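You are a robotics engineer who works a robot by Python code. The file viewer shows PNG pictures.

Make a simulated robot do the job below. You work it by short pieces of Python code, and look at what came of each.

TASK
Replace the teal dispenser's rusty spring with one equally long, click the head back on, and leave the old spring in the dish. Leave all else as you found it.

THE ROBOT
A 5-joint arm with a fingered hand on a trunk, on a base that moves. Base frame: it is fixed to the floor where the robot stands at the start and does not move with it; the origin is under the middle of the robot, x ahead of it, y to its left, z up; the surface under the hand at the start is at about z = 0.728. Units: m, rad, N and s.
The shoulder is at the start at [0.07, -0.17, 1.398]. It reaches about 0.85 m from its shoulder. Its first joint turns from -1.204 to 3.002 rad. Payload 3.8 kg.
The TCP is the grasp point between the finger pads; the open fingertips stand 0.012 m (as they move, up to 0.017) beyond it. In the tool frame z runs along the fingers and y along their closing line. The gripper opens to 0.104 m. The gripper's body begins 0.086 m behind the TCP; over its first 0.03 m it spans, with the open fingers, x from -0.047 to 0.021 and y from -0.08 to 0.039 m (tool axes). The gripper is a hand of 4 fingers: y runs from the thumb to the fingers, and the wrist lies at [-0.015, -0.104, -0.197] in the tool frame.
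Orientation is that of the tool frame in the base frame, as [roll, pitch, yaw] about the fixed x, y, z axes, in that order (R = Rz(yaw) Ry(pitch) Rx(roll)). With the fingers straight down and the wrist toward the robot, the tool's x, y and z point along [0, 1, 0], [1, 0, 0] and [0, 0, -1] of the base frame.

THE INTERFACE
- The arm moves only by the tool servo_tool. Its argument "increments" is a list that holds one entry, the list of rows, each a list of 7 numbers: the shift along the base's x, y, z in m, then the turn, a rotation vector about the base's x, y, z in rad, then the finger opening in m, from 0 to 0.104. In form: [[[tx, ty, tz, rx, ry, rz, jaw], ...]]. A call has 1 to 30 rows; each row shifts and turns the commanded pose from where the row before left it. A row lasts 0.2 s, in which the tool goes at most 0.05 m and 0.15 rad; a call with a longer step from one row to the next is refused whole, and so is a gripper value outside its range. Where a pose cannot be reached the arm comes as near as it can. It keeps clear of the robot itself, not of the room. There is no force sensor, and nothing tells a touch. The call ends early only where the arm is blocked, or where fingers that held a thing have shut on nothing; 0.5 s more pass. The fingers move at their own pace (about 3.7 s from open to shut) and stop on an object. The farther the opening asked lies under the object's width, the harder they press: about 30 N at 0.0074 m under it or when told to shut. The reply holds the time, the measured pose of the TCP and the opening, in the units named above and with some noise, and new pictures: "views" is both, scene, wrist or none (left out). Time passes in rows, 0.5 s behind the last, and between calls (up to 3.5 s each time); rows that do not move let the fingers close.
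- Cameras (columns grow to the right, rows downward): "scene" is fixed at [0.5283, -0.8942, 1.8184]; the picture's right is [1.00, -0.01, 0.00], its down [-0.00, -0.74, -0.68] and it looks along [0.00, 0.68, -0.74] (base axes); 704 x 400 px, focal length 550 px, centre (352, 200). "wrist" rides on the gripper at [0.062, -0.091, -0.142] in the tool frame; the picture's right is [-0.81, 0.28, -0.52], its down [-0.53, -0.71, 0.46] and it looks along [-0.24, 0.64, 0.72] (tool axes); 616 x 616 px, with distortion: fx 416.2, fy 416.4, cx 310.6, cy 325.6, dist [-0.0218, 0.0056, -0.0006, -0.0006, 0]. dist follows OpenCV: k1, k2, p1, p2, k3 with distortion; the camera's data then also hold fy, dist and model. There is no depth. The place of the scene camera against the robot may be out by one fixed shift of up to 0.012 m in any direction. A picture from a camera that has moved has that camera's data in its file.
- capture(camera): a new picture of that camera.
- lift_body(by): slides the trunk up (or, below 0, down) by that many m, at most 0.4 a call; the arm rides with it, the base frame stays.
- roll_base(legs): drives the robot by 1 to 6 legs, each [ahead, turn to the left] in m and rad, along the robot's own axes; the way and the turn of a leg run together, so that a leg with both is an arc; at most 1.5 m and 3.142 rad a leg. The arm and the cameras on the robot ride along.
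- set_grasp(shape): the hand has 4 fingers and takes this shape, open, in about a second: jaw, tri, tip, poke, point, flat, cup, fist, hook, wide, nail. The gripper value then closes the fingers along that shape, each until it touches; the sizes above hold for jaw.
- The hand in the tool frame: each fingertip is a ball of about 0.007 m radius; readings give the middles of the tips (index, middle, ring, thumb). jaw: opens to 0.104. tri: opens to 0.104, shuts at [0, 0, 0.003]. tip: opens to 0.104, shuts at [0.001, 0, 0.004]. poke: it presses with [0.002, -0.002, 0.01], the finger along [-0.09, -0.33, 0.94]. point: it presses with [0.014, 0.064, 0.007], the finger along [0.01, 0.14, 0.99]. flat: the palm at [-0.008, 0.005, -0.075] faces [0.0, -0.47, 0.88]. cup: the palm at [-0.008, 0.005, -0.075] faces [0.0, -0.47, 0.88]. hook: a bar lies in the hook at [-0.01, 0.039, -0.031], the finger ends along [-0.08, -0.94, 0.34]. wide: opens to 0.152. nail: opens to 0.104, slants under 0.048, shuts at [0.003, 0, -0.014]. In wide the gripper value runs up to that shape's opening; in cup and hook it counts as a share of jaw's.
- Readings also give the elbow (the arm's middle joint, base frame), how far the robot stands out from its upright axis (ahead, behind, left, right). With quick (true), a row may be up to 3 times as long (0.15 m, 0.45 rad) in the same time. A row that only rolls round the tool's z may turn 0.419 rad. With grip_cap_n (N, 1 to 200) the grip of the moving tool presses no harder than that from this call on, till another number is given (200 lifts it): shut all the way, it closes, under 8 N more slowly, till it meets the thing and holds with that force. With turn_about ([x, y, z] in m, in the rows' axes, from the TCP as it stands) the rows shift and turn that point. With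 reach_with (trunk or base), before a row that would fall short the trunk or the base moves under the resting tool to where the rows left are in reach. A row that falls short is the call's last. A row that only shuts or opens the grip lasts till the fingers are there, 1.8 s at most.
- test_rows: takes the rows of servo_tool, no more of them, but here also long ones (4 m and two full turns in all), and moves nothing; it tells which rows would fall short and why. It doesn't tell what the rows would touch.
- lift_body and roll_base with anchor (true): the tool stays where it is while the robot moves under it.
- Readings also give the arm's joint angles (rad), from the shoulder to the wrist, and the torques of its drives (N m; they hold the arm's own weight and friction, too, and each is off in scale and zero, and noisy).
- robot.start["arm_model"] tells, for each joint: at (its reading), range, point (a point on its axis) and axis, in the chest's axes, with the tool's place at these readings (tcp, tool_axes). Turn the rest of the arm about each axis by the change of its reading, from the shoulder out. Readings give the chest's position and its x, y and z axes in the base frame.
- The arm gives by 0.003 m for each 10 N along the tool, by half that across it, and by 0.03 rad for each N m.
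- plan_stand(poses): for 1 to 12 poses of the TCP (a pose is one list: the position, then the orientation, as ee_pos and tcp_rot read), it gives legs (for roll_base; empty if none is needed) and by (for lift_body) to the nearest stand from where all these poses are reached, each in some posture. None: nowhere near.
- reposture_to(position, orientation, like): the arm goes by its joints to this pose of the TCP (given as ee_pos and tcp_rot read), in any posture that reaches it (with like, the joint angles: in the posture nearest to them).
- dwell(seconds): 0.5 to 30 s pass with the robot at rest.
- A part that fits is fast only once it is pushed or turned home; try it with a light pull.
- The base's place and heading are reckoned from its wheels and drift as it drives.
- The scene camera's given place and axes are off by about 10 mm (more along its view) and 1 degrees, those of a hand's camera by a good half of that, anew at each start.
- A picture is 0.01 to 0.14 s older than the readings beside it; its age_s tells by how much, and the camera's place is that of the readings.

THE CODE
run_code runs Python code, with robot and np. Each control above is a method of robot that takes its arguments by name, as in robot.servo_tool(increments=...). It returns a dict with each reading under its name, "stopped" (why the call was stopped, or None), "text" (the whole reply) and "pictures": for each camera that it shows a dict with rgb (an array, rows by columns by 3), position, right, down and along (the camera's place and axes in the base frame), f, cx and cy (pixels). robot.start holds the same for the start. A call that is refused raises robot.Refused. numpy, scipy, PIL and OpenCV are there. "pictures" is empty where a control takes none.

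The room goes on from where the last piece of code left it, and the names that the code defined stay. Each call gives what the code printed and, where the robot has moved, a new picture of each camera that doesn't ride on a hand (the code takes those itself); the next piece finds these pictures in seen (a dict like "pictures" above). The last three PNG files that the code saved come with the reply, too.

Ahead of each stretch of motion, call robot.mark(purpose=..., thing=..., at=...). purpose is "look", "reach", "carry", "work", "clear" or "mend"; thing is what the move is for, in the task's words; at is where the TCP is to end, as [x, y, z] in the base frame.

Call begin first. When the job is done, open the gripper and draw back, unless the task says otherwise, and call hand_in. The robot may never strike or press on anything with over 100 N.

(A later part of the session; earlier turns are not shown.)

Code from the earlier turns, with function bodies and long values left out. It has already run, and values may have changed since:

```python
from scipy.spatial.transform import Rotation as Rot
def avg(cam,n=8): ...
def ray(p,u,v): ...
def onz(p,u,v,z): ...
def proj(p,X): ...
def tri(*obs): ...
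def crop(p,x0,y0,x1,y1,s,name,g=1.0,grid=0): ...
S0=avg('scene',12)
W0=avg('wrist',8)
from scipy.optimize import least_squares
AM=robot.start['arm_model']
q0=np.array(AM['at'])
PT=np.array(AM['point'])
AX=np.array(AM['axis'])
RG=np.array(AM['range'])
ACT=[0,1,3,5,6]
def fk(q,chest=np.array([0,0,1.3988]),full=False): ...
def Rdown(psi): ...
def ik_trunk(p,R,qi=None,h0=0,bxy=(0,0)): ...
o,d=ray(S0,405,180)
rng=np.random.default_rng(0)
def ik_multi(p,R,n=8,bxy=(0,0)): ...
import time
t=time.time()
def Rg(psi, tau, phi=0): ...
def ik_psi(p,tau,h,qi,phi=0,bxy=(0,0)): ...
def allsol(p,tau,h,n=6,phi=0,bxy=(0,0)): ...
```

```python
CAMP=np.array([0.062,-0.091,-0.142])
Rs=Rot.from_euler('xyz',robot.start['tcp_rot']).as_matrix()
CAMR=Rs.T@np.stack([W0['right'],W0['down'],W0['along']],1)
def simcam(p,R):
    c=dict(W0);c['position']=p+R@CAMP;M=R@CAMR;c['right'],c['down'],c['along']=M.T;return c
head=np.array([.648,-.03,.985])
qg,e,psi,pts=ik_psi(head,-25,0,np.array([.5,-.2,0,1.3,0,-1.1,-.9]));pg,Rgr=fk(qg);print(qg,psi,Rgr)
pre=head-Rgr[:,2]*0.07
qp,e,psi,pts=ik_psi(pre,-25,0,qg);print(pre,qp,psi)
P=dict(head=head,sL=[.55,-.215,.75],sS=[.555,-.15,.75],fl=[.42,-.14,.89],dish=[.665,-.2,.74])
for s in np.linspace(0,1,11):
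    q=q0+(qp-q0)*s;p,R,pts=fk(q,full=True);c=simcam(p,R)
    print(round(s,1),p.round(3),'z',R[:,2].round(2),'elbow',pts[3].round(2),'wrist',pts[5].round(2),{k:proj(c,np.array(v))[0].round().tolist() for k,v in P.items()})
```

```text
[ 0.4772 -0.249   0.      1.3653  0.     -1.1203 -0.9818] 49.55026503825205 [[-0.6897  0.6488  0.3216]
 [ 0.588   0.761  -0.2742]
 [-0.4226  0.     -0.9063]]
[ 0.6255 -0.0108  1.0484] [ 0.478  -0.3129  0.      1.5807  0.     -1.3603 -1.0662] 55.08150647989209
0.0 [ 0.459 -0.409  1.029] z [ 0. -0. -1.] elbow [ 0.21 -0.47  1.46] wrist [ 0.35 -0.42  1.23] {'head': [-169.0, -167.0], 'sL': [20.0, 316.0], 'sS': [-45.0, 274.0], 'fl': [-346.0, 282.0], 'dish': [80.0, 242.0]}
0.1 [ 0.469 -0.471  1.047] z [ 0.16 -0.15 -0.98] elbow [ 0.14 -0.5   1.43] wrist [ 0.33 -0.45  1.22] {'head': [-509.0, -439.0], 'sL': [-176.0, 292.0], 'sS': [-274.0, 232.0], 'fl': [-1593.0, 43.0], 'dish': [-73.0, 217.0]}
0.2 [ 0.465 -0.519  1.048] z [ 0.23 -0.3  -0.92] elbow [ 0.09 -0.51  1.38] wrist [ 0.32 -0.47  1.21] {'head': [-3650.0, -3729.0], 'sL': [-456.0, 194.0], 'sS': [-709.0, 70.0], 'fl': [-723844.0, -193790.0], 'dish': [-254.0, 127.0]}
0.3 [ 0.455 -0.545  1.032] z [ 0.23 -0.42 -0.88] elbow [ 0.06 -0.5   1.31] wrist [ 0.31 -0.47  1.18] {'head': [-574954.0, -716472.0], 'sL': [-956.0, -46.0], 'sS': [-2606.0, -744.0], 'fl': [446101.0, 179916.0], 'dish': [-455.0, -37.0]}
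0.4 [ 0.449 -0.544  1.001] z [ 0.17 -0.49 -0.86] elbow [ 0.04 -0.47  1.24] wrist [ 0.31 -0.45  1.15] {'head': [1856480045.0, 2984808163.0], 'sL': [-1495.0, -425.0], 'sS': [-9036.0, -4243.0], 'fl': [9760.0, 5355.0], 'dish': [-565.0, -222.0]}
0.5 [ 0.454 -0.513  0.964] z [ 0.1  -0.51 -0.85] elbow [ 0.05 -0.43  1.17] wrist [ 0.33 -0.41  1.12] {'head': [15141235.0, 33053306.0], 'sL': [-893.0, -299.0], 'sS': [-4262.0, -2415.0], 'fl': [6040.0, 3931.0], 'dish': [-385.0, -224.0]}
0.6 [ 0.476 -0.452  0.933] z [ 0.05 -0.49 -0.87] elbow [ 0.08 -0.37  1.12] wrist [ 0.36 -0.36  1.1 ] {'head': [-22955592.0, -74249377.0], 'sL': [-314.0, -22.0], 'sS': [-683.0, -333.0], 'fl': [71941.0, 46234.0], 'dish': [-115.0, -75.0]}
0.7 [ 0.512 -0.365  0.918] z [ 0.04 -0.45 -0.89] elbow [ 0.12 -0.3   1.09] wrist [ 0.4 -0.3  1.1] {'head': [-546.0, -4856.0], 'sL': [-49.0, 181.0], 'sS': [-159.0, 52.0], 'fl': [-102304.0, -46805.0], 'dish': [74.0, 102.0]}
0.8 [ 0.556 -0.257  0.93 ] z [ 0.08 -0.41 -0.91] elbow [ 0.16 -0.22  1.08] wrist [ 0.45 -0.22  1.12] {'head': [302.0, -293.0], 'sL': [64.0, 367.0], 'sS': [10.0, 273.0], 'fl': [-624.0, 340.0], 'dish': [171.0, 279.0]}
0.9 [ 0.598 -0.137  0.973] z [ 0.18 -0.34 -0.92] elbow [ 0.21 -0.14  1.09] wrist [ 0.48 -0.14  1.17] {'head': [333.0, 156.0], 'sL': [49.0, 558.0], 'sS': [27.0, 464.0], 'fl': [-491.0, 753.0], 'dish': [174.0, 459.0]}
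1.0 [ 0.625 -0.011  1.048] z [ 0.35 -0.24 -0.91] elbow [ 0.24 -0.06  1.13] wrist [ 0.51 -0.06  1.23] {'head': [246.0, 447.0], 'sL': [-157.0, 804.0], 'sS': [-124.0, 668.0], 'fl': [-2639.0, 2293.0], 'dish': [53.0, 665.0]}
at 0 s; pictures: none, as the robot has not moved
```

```python
def full(x):
    q=q0.copy();q[ACT]=x;return q
def plan_free(qa,qb,path,chest=np.array([0,0,1.3988]),wp=30,wr=2.0):
    N=len(path)-1
    X0=np.array([qa[ACT]+(qb[ACT]-qa[ACT])*i/N for i in range(1,N)])
    def f(x):
        X=np.vstack([qa[ACT],x.reshape(-1,5),qb[ACT]])
        F=[fk(full(v),chest) for v in X]
        r=[np.diff(X,axis=0).ravel(),3*np.diff(X,2,axis=0).ravel(),wp*np.concatenate([F[i][0]-path[i] for i in range(1,N)])/10]
        r.append(wr*np.concatenate([(F[i+1][1]-F[i][1]).ravel()/1.414 for i in range(N)]))
        return np.concatenate(r)
    s=least_squares(f,X0.ravel(),bounds=(np.tile(RG[ACT,0]+.04,N-1),np.tile(RG[ACT,1]-.04,N-1)),max_nfev=25)
    return [qa]+[full(v) for v in s.x.reshape(-1,5)]+[qb]
def rows_from(poses,jaw):
    jaw=np.broadcast_to(jaw,(len(poses)-1,))
    return [[*map(float,b[0]-a[0]),*map(float,Rot.from_matrix(b[1]@a[1].T).as_rotvec()),float(j)] for a,b,j in zip(poses[:-1],poses[1:],jaw)]
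pre=np.array([.625,-.045,1.055])
qp,e,psi,pts=ik_psi(pre,-25,0,qg);print(qp,psi)
pa=fk(q0)[0];N=20
path=[pa+(pre-pa)*i/N for i in range(N+1)]
t=time.time();Q1=plan_free(q0,qp,path,wp=60);print(time.time()-t)
for q in Q1:
    p,R,pts=fk(q,full=True);c=simcam(p,R)
    print(q[ACT].round(2),p.round(3),'z',R[:,2].round(2),'el',pts[3].round(2),'wr',pts[5].round(2),{k:proj(c,np.array(v))[0].round().astype(int).tolist() for k,v in P.items()})
rows=rows_from([fk(q) for q in Q1],.104)
print(np.array([[np.linalg.norm(r[:3]),np.linalg.norm(r[3:6])] for r in rows]).max(0))
print(robot.test_rows(increments=[rows])['text'])
```

```text
[ 0.4734 -0.256   0.      1.6351  0.     -1.3886 -0.9917] 50.12509836701271
2.47533917427063
[-0.93  2.02  1.87 -0.3   2.02] [ 0.459 -0.409  1.029] z [ 0. -0. -1.] el [ 0.21 -0.47  1.46] wr [ 0.35 -0.42  1.23] {'head': [-169, -167], 'sL': [20, 316], 'sS': [-45, 274], 'fl': [-346, 282], 'dish': [80, 242]}
[-0.79  1.78  1.95 -0.34  1.78] [ 0.452 -0.404  1.04 ] z [ 0.13  0.03 -0.99] el [ 0.14 -0.5   1.43] wr [ 0.32 -0.43  1.22] {'head': [-120, -60], 'sL': [14, 357], 'sS': [-49, 318], 'fl': [-326, 317], 'dish': [74, 287]}
[-0.66  1.54  2.01 -0.39  1.55] [ 0.452 -0.389  1.046] z [ 0.26  0.05 -0.97] el [ 0.09 -0.51  1.37] wr [ 0.3  -0.42  1.21] {'head': [-95, 17], 'sL': [3, 408], 'sS': [-61, 370], 'fl': [-333, 368], 'dish': [65, 336]}
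[-0.55  1.3   2.05 -0.43  1.32] [ 0.458 -0.371  1.048] z [ 0.37  0.04 -0.93] el [ 0.05 -0.5   1.31] wr [ 0.29 -0.4   1.19] {'head': [-94, 65], 'sL': [-16, 461], 'sS': [-86, 421], 'fl': [-378, 427], 'dish': [48, 381]}
[-0.46  1.08  2.08 -0.48  1.09] [ 0.468 -0.351  1.047] z [ 0.46  0.02 -0.89] el [ 0.03 -0.47  1.24] wr [ 0.28 -0.37  1.17] {'head': [-104, 91], 'sL': [-40, 510], 'sS': [-120, 469], 'fl': [-461, 495], 'dish': [28, 420]}
[-0.37  0.88  2.09 -0.53  0.87] [ 0.48  -0.331  1.045] z [ 0.52 -0.01 -0.86] el [ 0.02 -0.43  1.19] wr [ 0.29 -0.34  1.16] {'head': [-115, 102], 'sL': [-62, 554], 'sS': [-152, 511], 'fl': [-571, 579], 'dish': [11, 450]}
[-0.29  0.7   2.09 -0.59  0.67] [ 0.494 -0.31   1.042] z [ 0.55 -0.06 -0.84] el [ 0.02 -0.39  1.14] wr [ 0.3  -0.31  1.15] {'head': [-116, 105], 'sL': [-75, 590], 'sS': [-175, 544], 'fl': [-689, 683], 'dish': [1, 471]}
[-0.22  0.55  2.09 -0.65  0.48] [ 0.507 -0.289  1.041] z [ 0.55 -0.1  -0.83] el [ 0.03 -0.35  1.11] wr [ 0.31 -0.29  1.15] {'head': [-102, 106], 'sL': [-78, 617], 'sS': [-185, 568], 'fl': [-781, 800], 'dish': [-1, 485]}
[-0.16  0.42  2.09 -0.71  0.3 ] [ 0.52  -0.268  1.04 ] z [ 0.54 -0.13 -0.83] el [ 0.05 -0.31  1.09] wr [ 0.32 -0.26  1.15] {'head': [-74, 109], 'sL': [-74, 634], 'sS': [-181, 582], 'fl': [-814, 904], 'dish': [5, 494]}
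[-0.1   0.31  2.08 -0.78  0.14] [ 0.531 -0.247  1.041] z [ 0.53 -0.16 -0.83] el [ 0.07 -0.27  1.07] wr [ 0.34 -0.24  1.15] {'head': [-37, 117], 'sL': [-65, 644], 'sS': [-168, 587], 'fl': [-790, 976], 'dish': [15, 498]}
[-0.05  0.22  2.07 -0.84 -0.01] [ 0.541 -0.228  1.041] z [ 0.51 -0.19 -0.84] el [ 0.08 -0.24  1.07] wr [ 0.35 -0.22  1.16] {'head': [3, 129], 'sL': [-55, 649], 'sS': [-151, 588], 'fl': [-738, 1014], 'dish': [28, 501]}
[ 0.    0.14  2.05 -0.91 -0.15] [ 0.55  -0.209  1.043] z [ 0.48 -0.21 -0.85] el [ 0.1  -0.22  1.06] wr [ 0.36 -0.2   1.17] {'head': [44, 145], 'sL': [-46, 652], 'sS': [-133, 585], 'fl': [-684, 1032], 'dish': [41, 503]}
[ 0.05  0.07  2.03 -0.97 -0.27] [ 0.559 -0.19   1.044] z [ 0.46 -0.22 -0.86] el [ 0.12 -0.19  1.06] wr [ 0.38 -0.19  1.18] {'head': [82, 164], 'sL': [-38, 654], 'sS': [-116, 583], 'fl': [-645, 1042], 'dish': [54, 507]}
[ 0.1   0.01  2.01 -1.03 -0.38] [ 0.568 -0.172  1.045] z [ 0.44 -0.23 -0.87] el [ 0.13 -0.17  1.06] wr [ 0.39 -0.17  1.18] {'head': [118, 185], 'sL': [-33, 658], 'sS': [-101, 581], 'fl': [-627, 1052], 'dish': [66, 512]}
[ 0.15 -0.04  1.98 -1.09 -0.49] [ 0.576 -0.154  1.046] z [ 0.42 -0.24 -0.88] el [ 0.15 -0.15  1.07] wr [ 0.41 -0.16  1.19] {'head': [149, 209], 'sL': [-31, 664], 'sS': [-89, 582], 'fl': [-634, 1070], 'dish': [76, 520]}
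[ 0.2  -0.09  1.94 -1.15 -0.59] [ 0.585 -0.136  1.048] z [ 0.4  -0.25 -0.88] el [ 0.17 -0.14  1.07] wr [ 0.42 -0.15  1.2 ] {'head': [175, 235], 'sL': [-33, 672], 'sS': [-80, 584], 'fl': [-669, 1097], 'dish': [84, 531]}
[ 0.25 -0.13  1.89 -1.2  -0.68] [ 0.594 -0.118  1.049] z [ 0.38 -0.26 -0.89] el [ 0.18 -0.12  1.08] wr [ 0.44 -0.13  1.21] {'head': [197, 262], 'sL': [-39, 682], 'sS': [-76, 589], 'fl': [-736, 1136], 'dish': [89, 543]}
[ 0.31 -0.17  1.83 -1.25 -0.76] [ 0.602 -0.099  1.05 ] z [ 0.36 -0.26 -0.9 ] el [ 0.2  -0.11  1.09] wr [ 0.45 -0.12  1.22] {'head': [214, 291], 'sL': [-51, 693], 'sS': [-76, 594], 'fl': [-839, 1185], 'dish': [89, 558]}
[ 0.36 -0.2   1.77 -1.3  -0.84] [ 0.611 -0.081  1.051] z [ 0.35 -0.26 -0.9 ] el [ 0.22 -0.1   1.1 ] wr [ 0.47 -0.11  1.22] {'head': [226, 320], 'sL': [-67, 705], 'sS': [-80, 600], 'fl': [-978, 1240], 'dish': [87, 573]}
[ 0.42 -0.23  1.71 -1.35 -0.92] [ 0.618 -0.063  1.053] z [ 0.33 -0.27 -0.9 ] el [ 0.23 -0.09  1.11] wr [ 0.49 -0.09  1.23] {'head': [233, 351], 'sL': [-88, 715], 'sS': [-88, 605], 'fl': [-1142, 1286], 'dish': [80, 590]}
[ 0.47 -0.26  1.64 -1.39 -0.99] [ 0.625 -0.045  1.055] z [ 0.32 -0.27 -0.91] el [ 0.25 -0.08  1.12] wr [ 0.5  -0.08  1.24] {'head': [234, 382], 'sL': [-113, 723], 'sS': [-99, 608], 'fl': [-1298, 1300], 'dish': [69, 606]}
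[0.0252 0.1343]
would fall short: row 18, 19, 20 (row 18: the arm would meet the robot's body; short by 0.018 m and 0.087 rad; no clear posture reaches the last pose from here; with reach_with the robot looks for a place from which the rows are in reach)
fingertips at the last pose, as now bent (base frame): [[0.659, 0.002, 1.049], [0.672, -0.007, 1.055], [0.682, -0.016, 1.066], [0.588, -0.091, 1.052]]
at 0 s; pictures: scene
```

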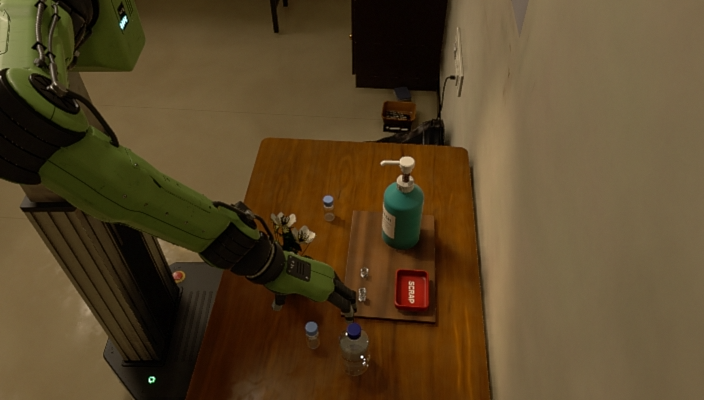

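```python
def pose6(p,R): return [*map(float,p),*map(float,Rot.from_matrix(R).as_euler('xyz'))]
print(robot.plan_stand(poses=[pose6(*fk(qg))])['text'])
def Rz(a): return Rot.from_euler('z',a,degrees=True).as_matrix()
for th in(0,6,10,15,25):
    print('theta',th)
    for n,p in dict(head=[.648,-.03,.985],headup=[.648,-.03,1.05],old=[.648,-.03,.945],sL=[.55,-.215,.76],dish=[.665,-.2,.765],park=[.58,-.1,.765]).items():
        for tau in(-30,-15,0):
            for h in(0,):
                q,e,psi,pts=ik_psi(Rz(-th)@np.array(p),tau,h,np.array([.5,0,0,1.3,0,-1.1,0]))
                pp,RR=fk(q,np.array([0,0,1.3988+h]))
                print(f'  {n} tau {tau} h {h} e {e:.3f} psi {psi+th:.0f}',q[ACT].round(2),'elbow',(Rz(th)@pts[3]).round(2),'wrist',(Rz(th)@pts[5]).round(2),'cam',(Rz(th)@(pp+RR@CAMP)).round(2))
for u,v in[(190,262),(222,266),(103,352),(178,277)]:
    print([onz(S0,u,v,z).round(3) for z in(.2,.3)])
for u,v in[(262,138),(467,148),(186,399),(490,399)]: print('table',onz(S0,u,v,.728))
crop(S0,0,0,352,400,2.5,'a.png',.6,40)
```

```text
96] cam [ 0.48 -0.05  0.91]
theta 10
  head tau -30 h 0 e 0.000 psi 49 [ 0.37 -0.07  1.54 -1.11 -0.86] elbow [ 0.24 -0.1   1.09] wrist [ 0.51 -0.05  1.16] cam [ 0.49 -0.02  1.08]
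  head tau -15 h 0 e 0.000 psi 33 [ 0.46 -0.05  1.47 -1.24 -0.49] elbow [ 0.27 -0.11  1.11] wrist [ 0.54 -0.06  1.18] cam [0.52 0.   1.11]
  head tau 0 h 0 e 0.000 psi 12 [ 0.48 -0.02  1.45 -1.28 -0.03] elbow [ 0.28 -0.12  1.11] wrist [ 0.55 -0.07  1.18] cam [0.55 0.01 1.13]
  headup tau -30 h 0 e 0.000 psi 49 [ 0.44 -0.08  1.68 -1.32 -0.86] elbow [ 0.26 -0.1   1.11] wrist [ 0.52 -0.05  1.23] cam [ 0.49 -0.02  1.14]
  headup tau -15 h 0 e 0.000 psi 34 [ 0.53 -0.05  1.6  -1.44 -0.49] elbow [ 0.29 -0.1   1.12] wrist [ 0.54 -0.06  1.24] cam [0.52 0.   1.17]
  headup tau 0 h 0 e 0.000 psi 12 [ 0.55 -0.02  1.57 -1.47 -0.03] elbow [ 0.3  -0.11  1.12] wrist [ 0.55 -0.07  1.25] cam [0.55 0.01 1.19]
  old tau -30 h 0 e 0.000 psi 49 [ 0.35 -0.07  1.43 -0.98 -0.86] elbow [ 0.24 -0.11  1.09] wrist [ 0.51 -0.05  1.12] cam [ 0.49 -0.02  1.04]
  old tau -15 h 0 e 0.000 psi 33 [ 0.44 -0.05  1.36 -1.11 -0.49] elbow [ 0.26 -0.11  1.1 ] wrist [ 0.54 -0.06  1.14] cam [0.52 0.   1.07]
  old tau 0 h 0 e 0.000 psi 12 [ 0.46 -0.02  1.34 -1.15 -0.03] elbow [ 0.27 -0.12  1.11] wrist [ 0.55 -0.07  1.14] cam [0.55 0.01 1.09]
  sL tau -30 h 0 e 0.000 psi 32 [ 0.07  0.2   1.11 -0.4  -0.49] elbow [ 0.16 -0.21  1.07] wrist [ 0.42 -0.2   0.94] cam [ 0.41 -0.16  0.85]
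  sL tau -15 h 0 e 0.000 psi 12 [ 0.13  0.21  1.1  -0.57 -0.08] elbow [ 0.18 -0.21  1.07] wrist [ 0.44 -0.2   0.95] cam [ 0.44 -0.14  0.88]
  sL tau 0 h 0 e 0.000 psi -10 [ 0.14  0.24  1.09 -0.62  0.39] elbow [ 0.19 -0.22  1.08] wrist [ 0.44 -0.21  0.96] cam [ 0.47 -0.14  0.9 ]
  dish tau -30 h 0 e 0.003 psi 31 [ 0.66  0.16  0.19 -0.06 -0.59] elbow [ 0.33 -0.17  1.15] wrist [ 0.53 -0.18  0.95] cam [ 0.52 -0.14  0.86]
  dish tau -15 h 0 e 0.009 psi 13 [ 0.7   0.18  0.19 -0.21 -0.21] elbow [ 0.34 -0.17  1.16] wrist [ 0.55 -0.19  0.96] cam [ 0.55 -0.13  0.89]
  dish tau 0 h 0 e 0.011 psi -9 [ 0.7   0.2   0.19 -0.27  0.25] elbow [ 0.34 -0.18  1.16] wrist [ 0.55 -0.2   0.97] cam [ 0.58 -0.12  0.91]
  park tau -30 h 0 e 0.000 psi 42 [ 0.2   0.02  1.01 -0.4  -0.73] elbow [ 0.19 -0.15  1.07] wrist [ 0.45 -0.11  0.94] cam [ 0.43 -0.07  0.86]
  park tau -15 h 0 e 0.000 psi 25 [ 0.26  0.04  0.99 -0.56 -0.35] elbow [ 0.21 -0.15  1.08] wrist [ 0.47 -0.11  0.96] cam [ 0.46 -0.05  0.89]
  park tau 0 h 0 e 0.000 psi 4 [ 0.27  0.07  0.97 -0.6   0.11] elbow [ 0.22 -0.16  1.08] wrist [ 0.48 -0.12  0.96] cam [ 0.48 -0.04  0.91]
theta 15
  head tau -30 h 0 e 0.000 psi 47 [ 0.33  0.03  1.61 -1.14 -0.73] elbow [ 0.25 -0.12  1.09] wrist [ 0.51 -0.05  1.16] cam [ 0.49 -0.01  1.08]
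  head tau -15 h 0 e 0.000 psi 30 [ 0.42  0.05  1.54 -1.27 -0.35] elbow [ 0.27 -0.12  1.1 ] wrist [ 0.54 -0.05  1.18] cam [0.52 0.01 1.11]
  head tau 0 h 0 e 0.000 psi 8 [ 0.43  0.08  1.52 -1.31  0.12] elbow [ 0.28 -0.13  1.1 ] wrist [ 0.55 -0.06  1.18] cam [0.55 0.02 1.13]
  headup tau -30 h 0 e 0.000 psi 47 [ 0.4   0.03  1.74 -1.34 -0.73] elbow [ 0.27 -0.11  1.1 ] wrist [ 0.51 -0.05  1.23] cam [ 0.49 -0.01  1.14]
  headup tau -15 h 0 e 0.000 psi 29 [ 0.49  0.05  1.67 -1.47 -0.35] elbow [ 0.29 -0.11  1.11] wrist [ 0.54 -0.05  1.24] cam [0.52 0.01 1.17]
  headup tau 0 h 0 e 0.000 psi 7 [ 0.5   0.08  1.65 -1.51  0.12] elbow [ 0.3  -0.12  1.12] wrist [ 0.55 -0.06  1.25] cam [0.55 0.02 1.19]
  old tau -30 h 0 e 0.000 psi 47 [ 0.31  0.02  1.5  -1.   -0.73] elbow [ 0.24 -0.12  1.08] wrist [ 0.51 -0.05  1.12] cam [ 0.49 -0.01  1.04]
  old tau -15 h 0 e 0.000 psi 30 [ 0.39  0.05  1.44 -1.14 -0.35] elbow [ 0.27 -0.12  1.1 ] wrist [ 0.54 -0.05  1.14] cam [0.52 0.01 1.07]
  old tau 0 h 0 e 0.000 psi 8 [ 0.41  0.07  1.42 -1.18  0.11] elbow [ 0.27 -0.13  1.1 ] wrist [ 0.55 -0.06  1.14] cam [0.55 0.02 1.09]
  sL tau -30 h 0 e 0.000 psi 33 [ 0.01  0.28  1.16 -0.4  -0.38] elbow [ 0.17 -0.23  1.07] wrist [ 0.42 -0.2   0.94] cam [ 0.41 -0.16  0.85]
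  sL tau -15 h 0 e 0.000 psi 12 [ 0.06  0.29  1.15 -0.58  0.05] elbow [ 0.18 -0.23  1.08] wrist [ 0.44 -0.2   0.95] cam [ 0.44 -0.14  0.88]
  sL tau 0 h 0 e 0.000 psi -11 [ 0.07  0.31  1.14 -0.64  0.53] elbow [ 0.19 -0.23  1.08] wrist [ 0.44 -0.21  0.96] cam [ 0.47 -0.14  0.9 ]
  dish tau -30 h 0 e 0.000 psi 30 [ 0.51  0.23  0.45 -0.18 -0.48] elbow [ 0.31 -0.17  1.12] wrist [ 0.53 -0.18  0.94] cam [ 0.52 -0.14  0.86]
  dish tau -15 h 0 e 0.000 psi 11 [ 0.67  0.25  0.19 -0.21 -0.11] elbow [ 0.35 -0.17  1.16] wrist [ 0.56 -0.18  0.96] cam [ 0.56 -0.12  0.89]
  dish tau 0 h 0 e 0.002 psi -11 [ 0.67  0.27  0.19 -0.27  0.35] elbow [ 0.35 -0.17  1.16] wrist [ 0.56 -0.2   0.96] cam [ 0.59 -0.12  0.91]
  park tau -30 h 0 e 0.000 psi 42 [ 0.14  0.1   1.08 -0.42 -0.63] elbow [ 0.19 -0.16  1.07] wrist [ 0.45 -0.11  0.94] cam [ 0.43 -0.07  0.86]
  park tau -15 h 0 e 0.000 psi 25 [ 0.2   0.12  1.06 -0.58 -0.24] elbow [ 0.21 -0.16  1.07] wrist [ 0.47 -0.11  0.96] cam [ 0.46 -0.05  0.89]
  park tau 0 h 0 e 0.000 psi 3 [ 0.21  0.14  1.05 -0.63  0.23] elbow [ 0.22 -0.17  1.08] wrist [ 0.48 -0.12  0.96] cam [ 0.49 -0.04  0.91]
theta 25
  head tau -30 h 0 e 0.000 psi 42 [ 0.24  0.25  1.72 -1.18 -0.43] elbow [ 0.27 -0.15  1.09] wrist [ 0.51 -0.04  1.16] cam [0.5  0.   1.08]
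  head tau -15 h 0 e 0.000 psi 21 [ 0.32  0.26  1.65 -1.33 -0.02] elbow [ 0.29 -0.15  1.1 ] wrist [ 0.54 -0.03  1.18] cam [0.53 0.03 1.11]
  head tau 0 h 0 e 0.000 psi -2 [ 0.32  0.28  1.64 -1.39  0.46] elbow [ 0.29 -0.15  1.1 ] wrist [ 0.54 -0.04  1.18] cam [0.56 0.03 1.13]
  headup tau -30 h 0 e 0.000 psi 40 [ 0.31  0.26  1.85 -1.4  -0.42] elbow [ 0.29 -0.15  1.1 ] wrist [ 0.51 -0.03  1.23] cam [0.5  0.01 1.14]
  headup tau -15 h 0 e 0.000 psi 19 [ 0.4   0.28  1.78 -1.54 -0.01] elbow [ 0.31 -0.14  1.11] wrist [ 0.54 -0.03  1.24] cam [0.53 0.03 1.17]
  headup tau 0 h 0 e 0.000 psi -4 [ 0.41  0.3   1.76 -1.6   0.47] elbow [ 0.32 -0.15  1.11] wrist [ 0.54 -0.04  1.25] cam [0.56 0.04 1.19]
  old tau -30 h 0 e 0.000 psi 43 [ 0.21  0.23  1.61 -1.04 -0.45] elbow [ 0.26 -0.15  1.08] wrist [ 0.51 -0.04  1.12] cam [ 0.5  -0.    1.04]
  old tau -15 h 0 e 0.000 psi 23 [ 0.28  0.25  1.56 -1.2  -0.04] elbow [ 0.28 -0.15  1.09] wrist [ 0.54 -0.04  1.14] cam [0.53 0.02 1.07]
  old tau 0 h 0 e 0.000 psi -0 [ 0.29  0.27  1.55 -1.25  0.44] elbow [ 0.28 -0.15  1.09] wrist [ 0.54 -0.04  1.14] cam [0.56 0.03 1.09]
  sL tau -30 h 0 e 0.000 psi 37 [-0.15  0.43  1.22 -0.34 -0.15] elbow [ 0.18 -0.26  1.09] wrist [ 0.42 -0.21  0.94] cam [ 0.4  -0.17  0.85]
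  sL tau -15 h 0 e 0.000 psi 12 [-0.1   0.44  1.23 -0.57  0.32] elbow [ 0.2  -0.26  1.09] wrist [ 0.44 -0.2   0.95] cam [ 0.44 -0.14  0.88]
  sL tau 0 h 0 e 0.000 psi -13 [-0.09  0.46  1.22 -0.64  0.82] elbow [ 0.2  -0.26  1.09] wrist [ 0.44 -0.21  0.96] cam [ 0.48 -0.13  0.9 ]
  dish tau -30 h 0 e 0.000 psi 30 [ 0.3   0.39  0.69 -0.28 -0.24] elbow [ 0.3  -0.19  1.11] wrist [ 0.53 -0.18  0.94] cam [ 0.52 -0.14  0.86]
  dish tau -15 h 0 e 0.000 psi 7 [ 0.38  0.4   0.62 -0.43  0.18] elbow [ 0.32 -0.18  1.12] wrist [ 0.56 -0.18  0.96] cam [ 0.56 -0.12  0.89]
  dish tau 0 h 0 e 0.000 psi -16 [ 0.39  0.41  0.6  -0.49  0.66] elbow [ 0.32 -0.18  1.12] wrist [ 0.56 -0.19  0.96] cam [ 0.59 -0.12  0.91]
  park tau -30 h 0 e 0.000 psi 44 [ 0.01  0.25  1.18 -0.42 -0.41] elbow [ 0.2  -0.19  1.07] wrist [ 0.45 -0.11  0.94] cam [ 0.43 -0.07  0.86]
  park tau -15 h 0 e 0.000 psi 23 [ 0.07  0.27  1.17 -0.6   0.01] elbow [ 0.22 -0.18  1.07] wrist [ 0.47 -0.11  0.96] cam [ 0.46 -0.05  0.89]
  park tau 0 h 0 e 0.000 psi 0 [ 0.08  0.29  1.16 -0.66  0.49] elbow [ 0.23 -0.19  1.08] wrist [ 0.48 -0.12  0.96] cam [ 0.49 -0.04  0.91]
[array([-0.053,  0.293,  0.2  ]), array([-0.017,  0.22 ,  0.3  ])]
[array([0.066, 0.275, 0.2  ]), array([0.094, 0.203, 0.3  ])]
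[array([-0.262, -0.059,  0.2  ]), array([-0.213, -0.111,  0.3  ])]
[array([-0.083,  0.228,  0.2  ]), array([-0.045,  0.158,  0.3  ])]
table [0.2637 0.3647 0.728 ]
table [0.8742 0.3167 0.728 ]
table [ 0.1948 -0.4358  0.728 ]
table [ 0.8097 -0.4389  0.728 ]
at 0 s; pictures: scene, a.png
```

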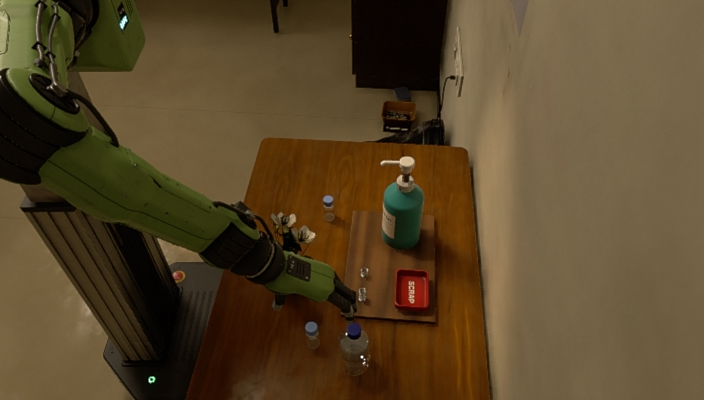

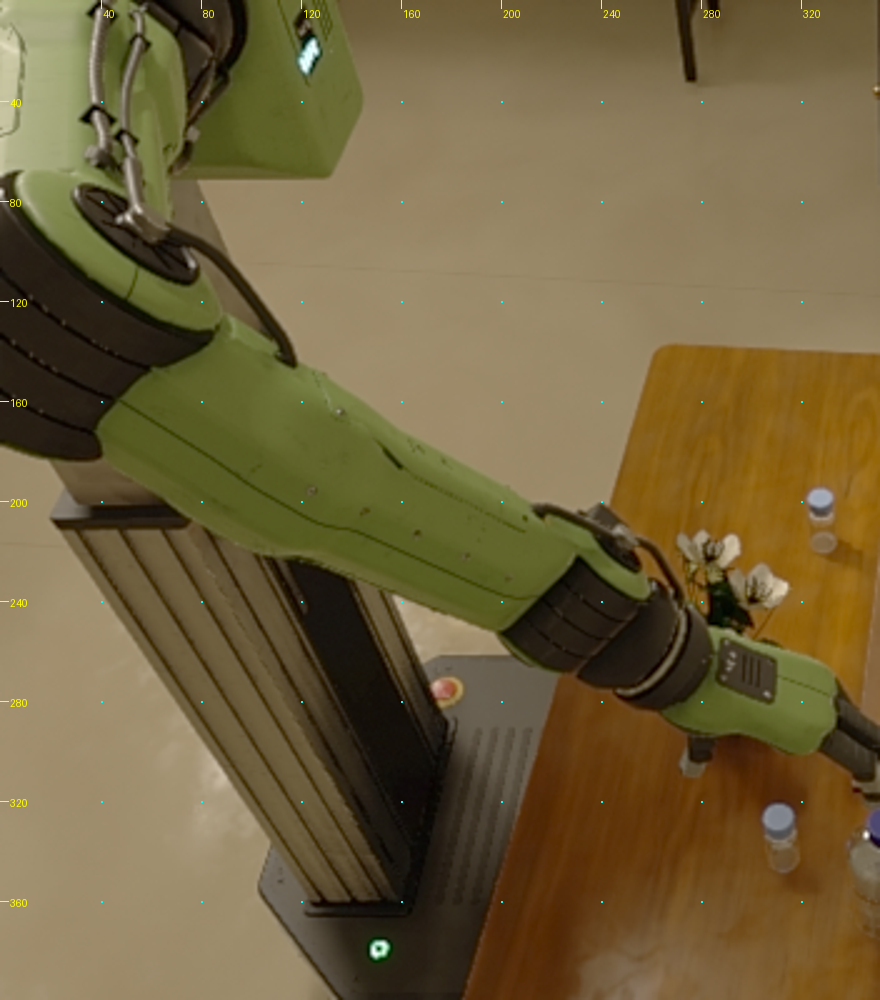

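```python
print(robot.plan_stand(poses=[pose6(*fk(qg))])['text'])
robot.mark(purpose='reach',thing="dispenser's head",at=[0.648,-0.03,0.985])
r=robot.set_grasp(shape='tri');print(r['fingertips'])
LOG=[]
def show(r):
    global last
    last=r;LOG.append({k:v for k,v in r.items() if k not in('pictures','text')})
    print({k:r[k] for k in('stopped','time_s','ee_pos','tcp_rot','grip_width','fingertips','joint angles','joint torques','chest position','robot x, y, heading') if k in r})
r=robot.servo_tool(increments=[rows[:12]]);show(r);print(r['text'])
print(Q1[12],pose6(*fk(Q1[12])))
S1=avg('scene',8);W1=avg('wrist',8);W1['st']=LOG[-1]
crop(S1,220,100,480,380,4,'a.png',.7,20)
crop(W1,0,0,616,616,1.6,'w.png',.7,50)
```

```text
legs: []
by: -0.4
[[0.0093, 0.0583, 0.0024], [-0.0093, 0.06, 0.0038], [-0.0254, -0.0071, -0.0503], [-0.0003, -0.0601, 0.0021]]
{'stopped': None, 'time_s': 3.9, 'ee_pos': [0.5581, -0.19, 1.0423], 'tcp_rot': [2.699, 0.308, 1.693], 'grip_width': 0.1021, 'fingertips': [[0.0093, 0.0583, 0.0024], [-0.0093, 0.06, 0.0038], [-0.025, -0.0073, -0.0559], [0.0001, -0.0595, 0.002]], 'joint angles': [0.051, 0.065, 0.0, 2.035, 0.0, -0.972, -0.274], 'joint torques': [8.65, 0.72, 0.42, 4.9, -0.18, 0.7, 0.07], 'chest position': [-0.001, -0.0007, 1.3988], 'robot x, y, heading': [0.0031, 0.0018, -0.001]}
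time_s: 3.9
ee_pos: [0.5581, -0.19, 1.0423]
tcp_rot: [2.699, 0.308, 1.693]
grip_width: 0.1021
shape: tri
fingertips: [[0.0093, 0.0583, 0.0024], [-0.0093, 0.06, 0.0038], [-0.025, -0.0073, -0.0559], [0.0001, -0.0595, 0.002]]
joint angles: [0.051, 0.065, 0.0, 2.035, 0.0, -0.972, -0.274]
joint torques: [8.65, 0.72, 0.42, 4.9, -0.18, 0.7, 0.07]
elbow: [0.1181, -0.1889, 1.0596]
joints allow a turn about the tool's z of: [0.0, 0.0]
trunk travel left (down, up): [-0.851, 0.089]
robot x, y, heading: [0.0031, 0.0018, -0.001]
stands out: [0.624, 0.272, 0.309, 0.309]
chest position: [-0.001, -0.0007, 1.3988]
chest axes: [[1.0, 0.0, 0.0002], [0.0, 1.0, 0.0005], [-0.0002, -0.0005, 1.0]]
[ 0.0517  0.0687  0.      2.0331  0.     -0.9722 -0.2696] [0.5592958731421804, -0.19035757903120454, 1.0439060671324665, 2.6980482673151154, 0.30946808311059937, 1.691260251949021]
at 4 s; pictures: scene, a.png, w.png
```

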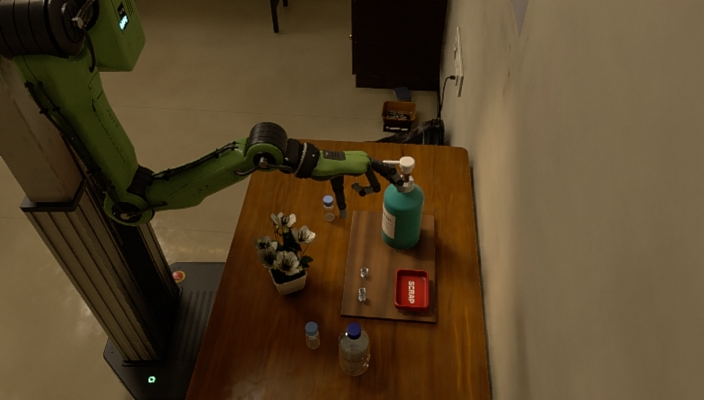

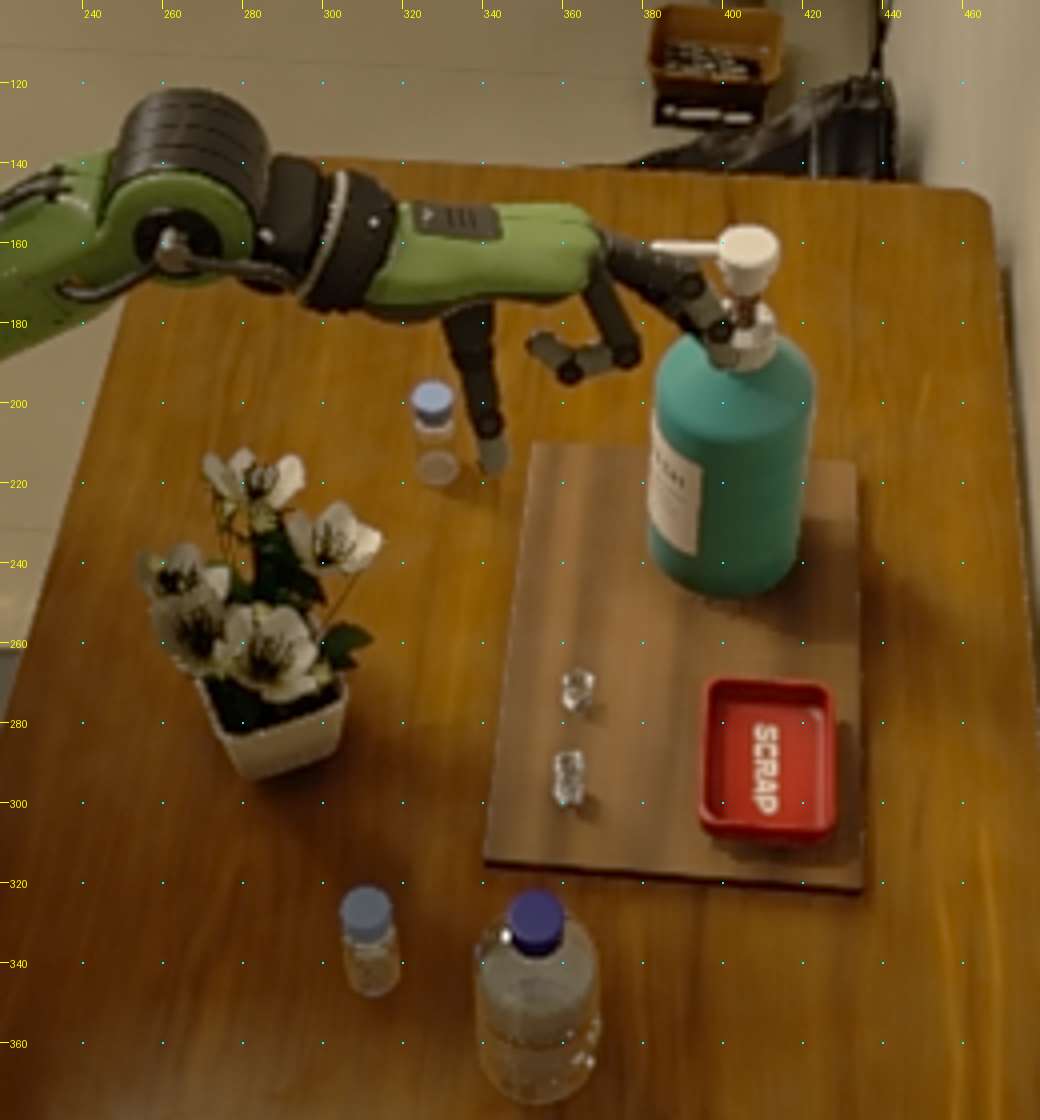

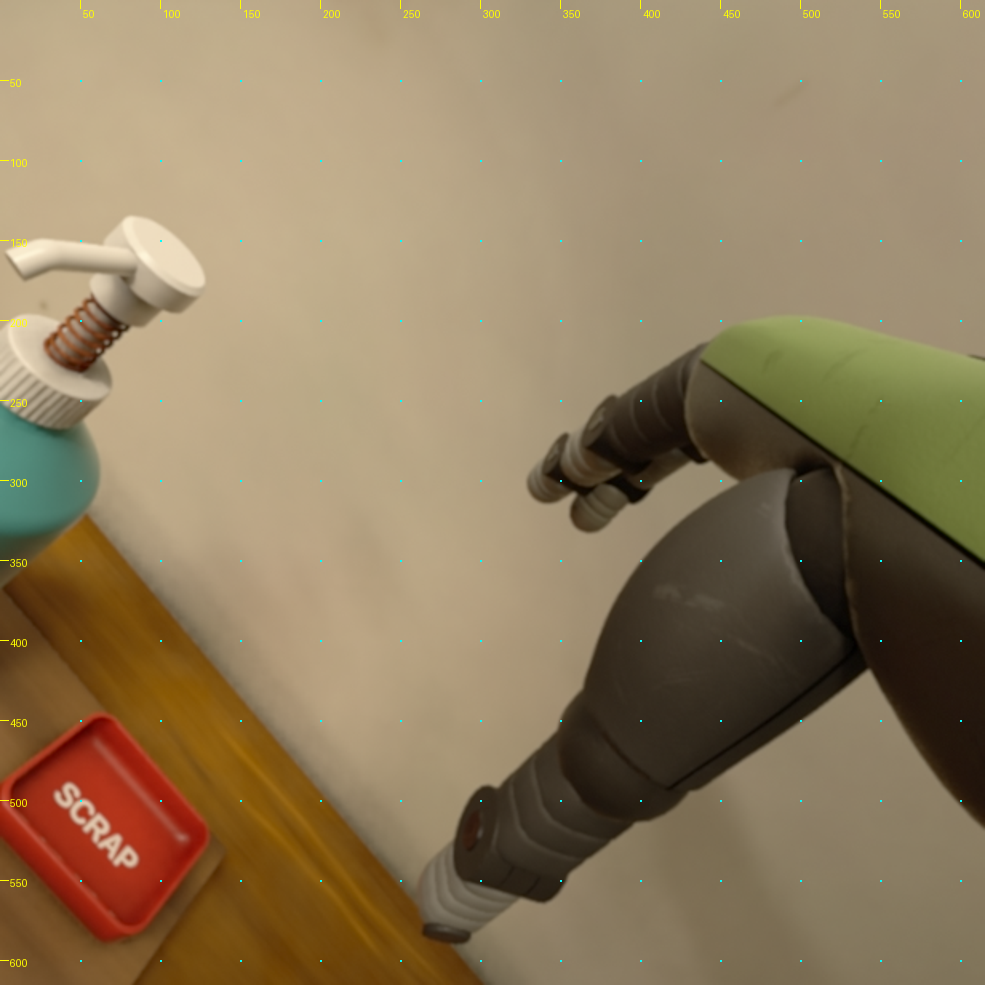

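```python
crop(W1,0,120,140,280,7,'a.png',.9,10)
crop(W1,0,430,160,600,6,'b.png',.8,10)
crop(S1,245,200,325,300,10,'c.png',.6,10)
print('head top',tri((S0,406.5,161),(W1,104,157.5)))
print('SCRAP',tri((W0,81,245),(W1,60,516)))
for u,v in[(281,293.5),(302.5,287.5)]: print('pot base',onz(S1,u,v,.728))
for n,(u,v) in dict(f1=(283,218),f2=(303,234),f3=(265,244),f4=(267,257),f5=(287,262)).items():
    print(n,[onz(S1,u,v,z).round(3) for z in(.84,.87,.90)])
```

```text
head top (array([ 0.6504, -0.029 ,  0.9976]), [0.0034, 0.0034])
SCRAP (array([ 0.6588, -0.2043,  0.744 ]), [0.0, 0.0])
pot base [ 0.3663 -0.1859  0.728 ]
pot base [ 0.4155 -0.1695  0.728 ]
f1 [array([ 0.37, -0.05,  0.84]), array([ 0.375, -0.076,  0.87 ]), array([ 0.38 , -0.102,  0.9  ])]
f2 [array([ 0.42 , -0.099,  0.84 ]), array([ 0.423, -0.123,  0.87 ]), array([ 0.427, -0.147,  0.9  ])]
f3 [array([ 0.336, -0.127,  0.84 ]), array([ 0.342, -0.151,  0.87 ]), array([ 0.348, -0.174,  0.9  ])]
f4 [array([ 0.344, -0.164,  0.84 ]), array([ 0.35 , -0.186,  0.87 ]), array([ 0.355, -0.208,  0.9  ])]
f5 [array([ 0.389, -0.178,  0.84 ]), array([ 0.394, -0.199,  0.87 ]), array([ 0.398, -0.221,  0.9  ])]
at 4 s; pictures: a.png, b.png, c.png
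```

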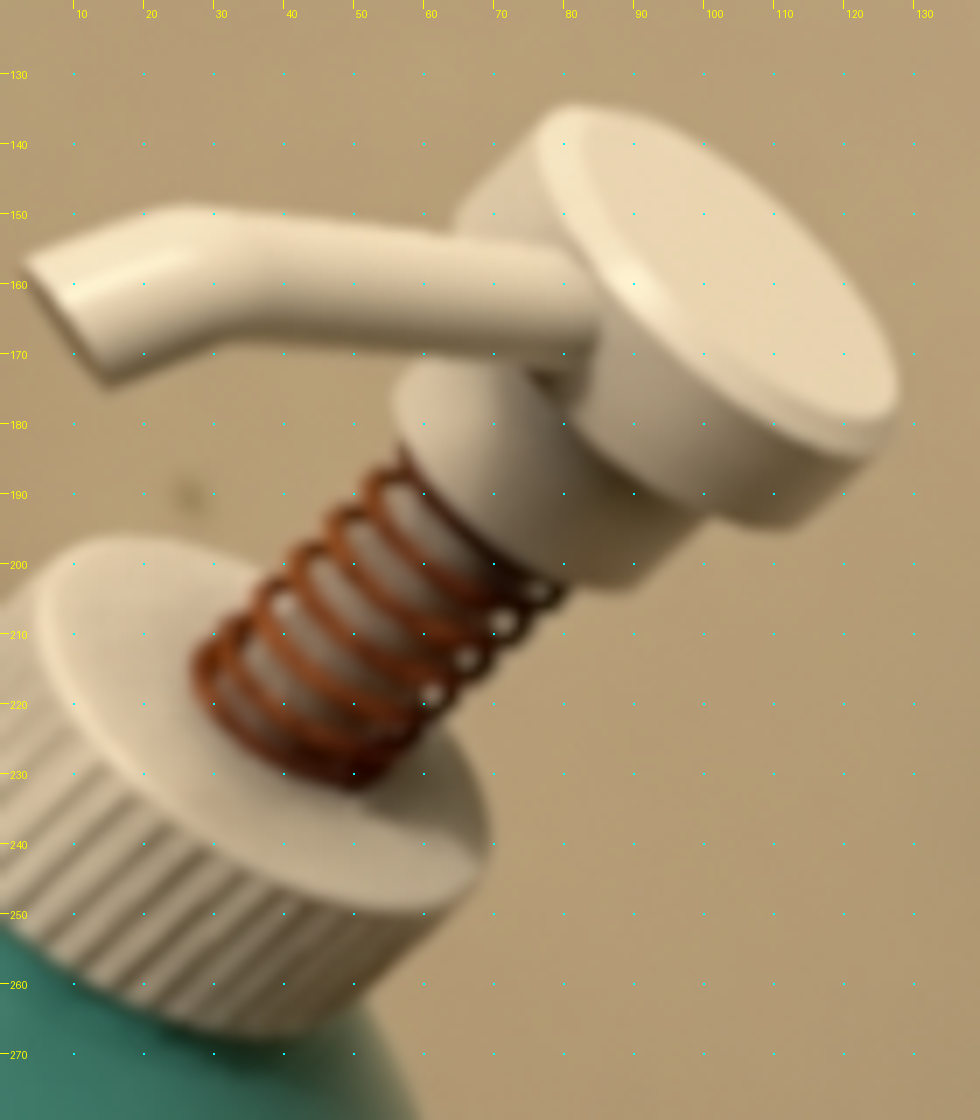

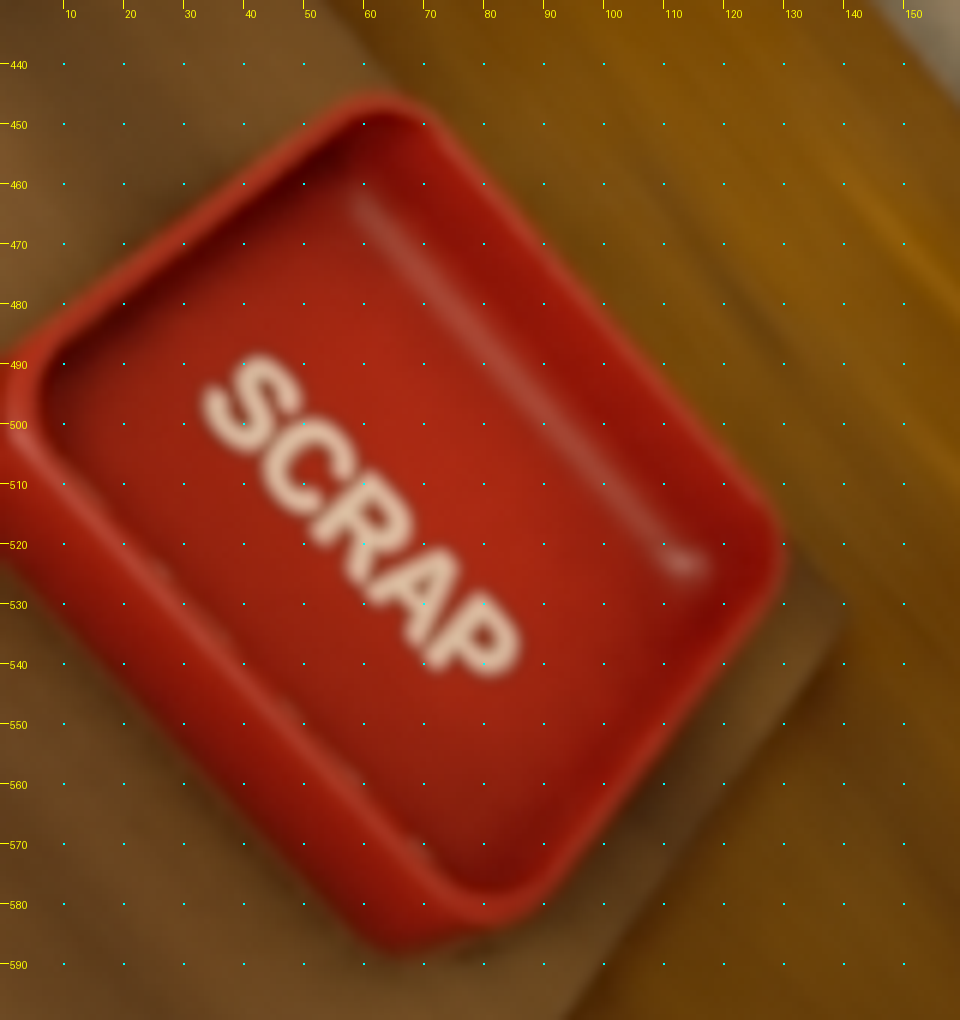

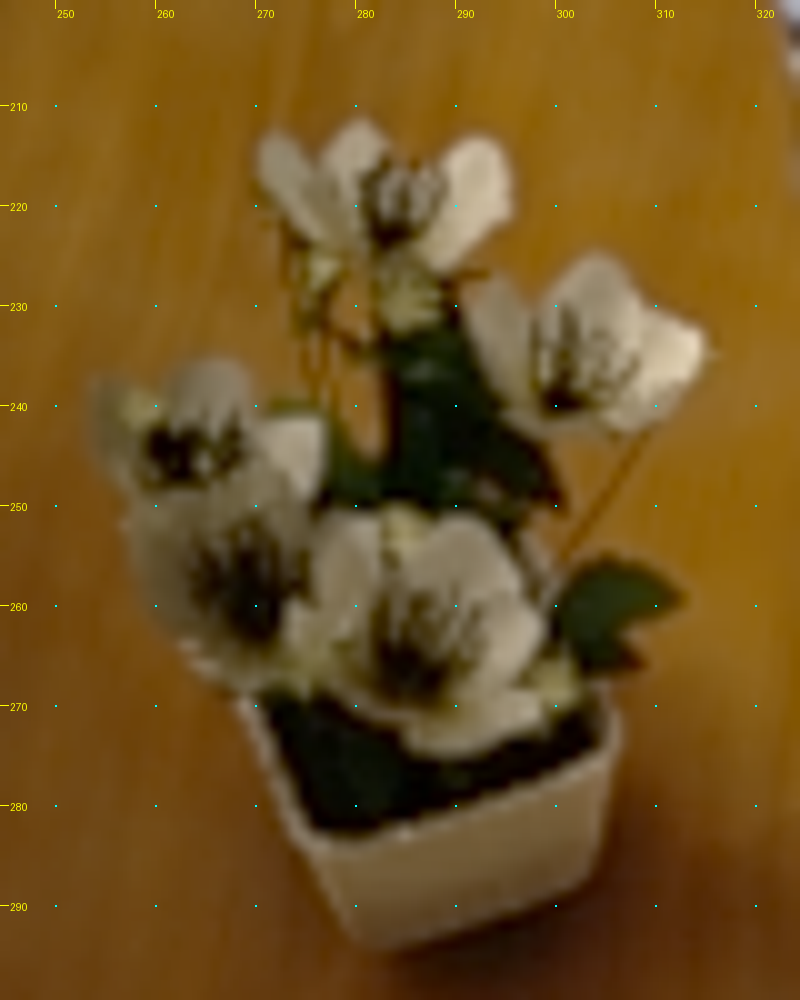

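```python
W0['st']={k:v for k,v in robot.start.items() if k not in('pictures','text')}
r=robot.roll_base(legs=[[0,0.26]]);show(r);print(r['text'])
S2=avg('scene',8);W2=avg('wrist',10);W2['st']=LOG[-1]
crop(W2,0,0,616,616,1.6,'w.png',.8,50)
print('head top',proj(W2,np.array([ 0.6504, -0.029 ,  0.9976])))
```

```text
{'stopped': None, 'time_s': 5.4, 'ee_pos': [0.5881, -0.0402, 1.0429], 'tcp_rot': [2.699, 0.31, 1.953], 'grip_width': 0.1021, 'fingertips': [[0.0093, 0.0583, 0.0024], [-0.0093, 0.06, 0.0038], [-0.025, -0.0073, -0.0559], [0.0001, -0.0595, 0.002]], 'joint angles': [0.049, 0.065, 0.0, 2.035, 0.0, -0.972, -0.274], 'joint torques': [7.58, 0.75, 0.59, 5.18, -0.18, 0.87, 0.09], 'chest position': [-0.0008, -0.0007, 1.3988], 'robot x, y, heading': [-0.0029, 0.001, 0.261]}
time_s: 5.4
ee_pos: [0.5881, -0.0402, 1.0429]
tcp_rot: [2.699, 0.31, 1.953]
grip_width: 0.1021
shape: tri
fingertips: [[0.0093, 0.0583, 0.0024], [-0.0093, 0.06, 0.0038], [-0.025, -0.0073, -0.0559], [0.0001, -0.0595, 0.002]]
joint angles: [0.049, 0.065, 0.0, 2.035, 0.0, -0.972, -0.274]
joint torques: [7.58, 0.75, 0.59, 5.18, -0.18, 0.87, 0.09]
elbow: [0.1593, -0.1529, 1.0599]
trunk travel left (down, up): [-0.851, 0.089]
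robot x, y, heading: [-0.0029, 0.001, 0.261]
stands out: [0.623, 0.272, 0.309, 0.309]
chest position: [-0.0008, -0.0007, 1.3988]
chest axes: [[0.9665, 0.2566, 0.0002], [-0.2566, 0.9665, 0.0005], [-0.0001, -0.0005, 1.0]]
head top [[267.7906 389.0732]]
at 5 s; pictures: scene, w.png
```

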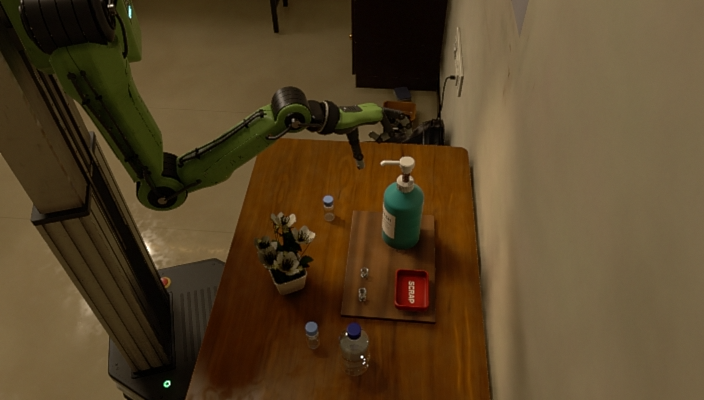

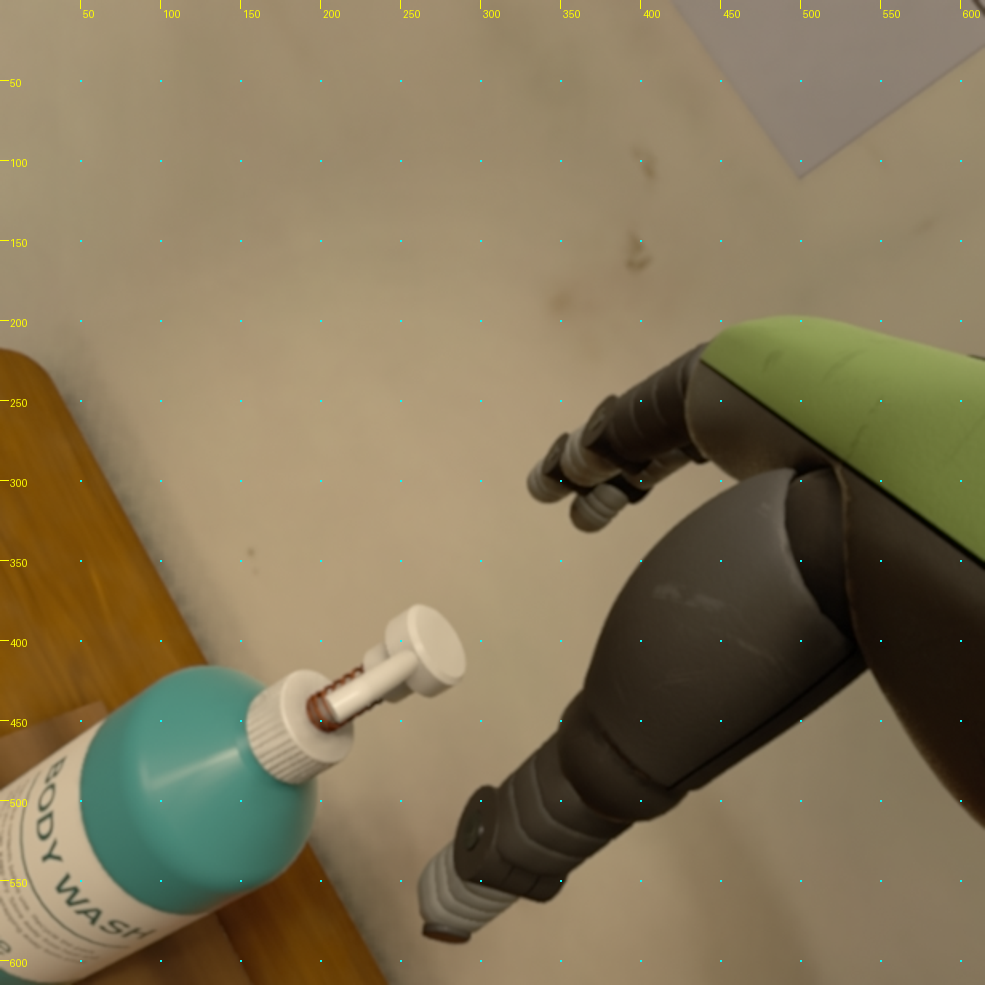

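```python
from PIL import ImageDraw
def TR(st): return np.array(st['ee_pos']),Rot.from_euler('xyz',st['tcp_rot']).as_matrix()
def overlay(p,box,s,name,curves,g=.8,grid=10):
    I=crop(p,*box,s,name,g,grid);D=ImageDraw.Draw(I)
    for uv,col in curves:
        for u,v in uv:
            X=(u-box[0]+.5)*s;Y=(v-box[1]+.5)*s;D.ellipse([X-1,Y-1,X+1,Y+1],fill=col)
    I.save(name)
def ball(c,X,r,n=40):
    d=X-c['position'];d/=np.linalg.norm(d);a=np.cross(d,[0,0,1.]);a/=np.linalg.norm(a);b=np.cross(d,a);t=np.linspace(0,2*np.pi,n)[:,None]
    return proj(c,X+r*(a*np.cos(t)+b*np.sin(t)))
p,R=TR(W2['st'])
for W in(W0,W1,W2):
    pp,RR=TR(W['st']);print(RR.T@(W['position']-pp),(RR.T@np.stack([W['right'],W['down'],W['along']],1)).T.ravel())
cv=[(ball(W2,p+R@np.array(t),.007),'red') for t in W2['st']['fingertips']]
overlay(W2,(315,255,415,345),9,'a.png',cv,.6)
overlay(W2,(250,500,350,600),8,'b.png',cv,.6)
crop(W2,140,365,300,500,6,'c.png',1.0,10)
print(tri((W1,104,157.5),(W2,273,402.5)))
```

```text
[ 0.0631 -0.0905 -0.1415] [-0.8113  0.2736 -0.5166 -0.5307 -0.7153  0.4545 -0.2452  0.6429  0.7256]
[ 0.0633 -0.0899 -0.1413] [-0.8109  0.2759 -0.516  -0.5332 -0.7117  0.4574 -0.2411  0.6461  0.7242]
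[ 0.062  -0.0912 -0.1431] [-0.8111  0.2741 -0.5166 -0.5317 -0.7136  0.4562 -0.2436  0.6447  0.7246]
(array([ 0.6372, -0.0361,  1.0017]), [0.0006, 0.0006])
at 5 s; pictures: a.png, b.png, c.png
```

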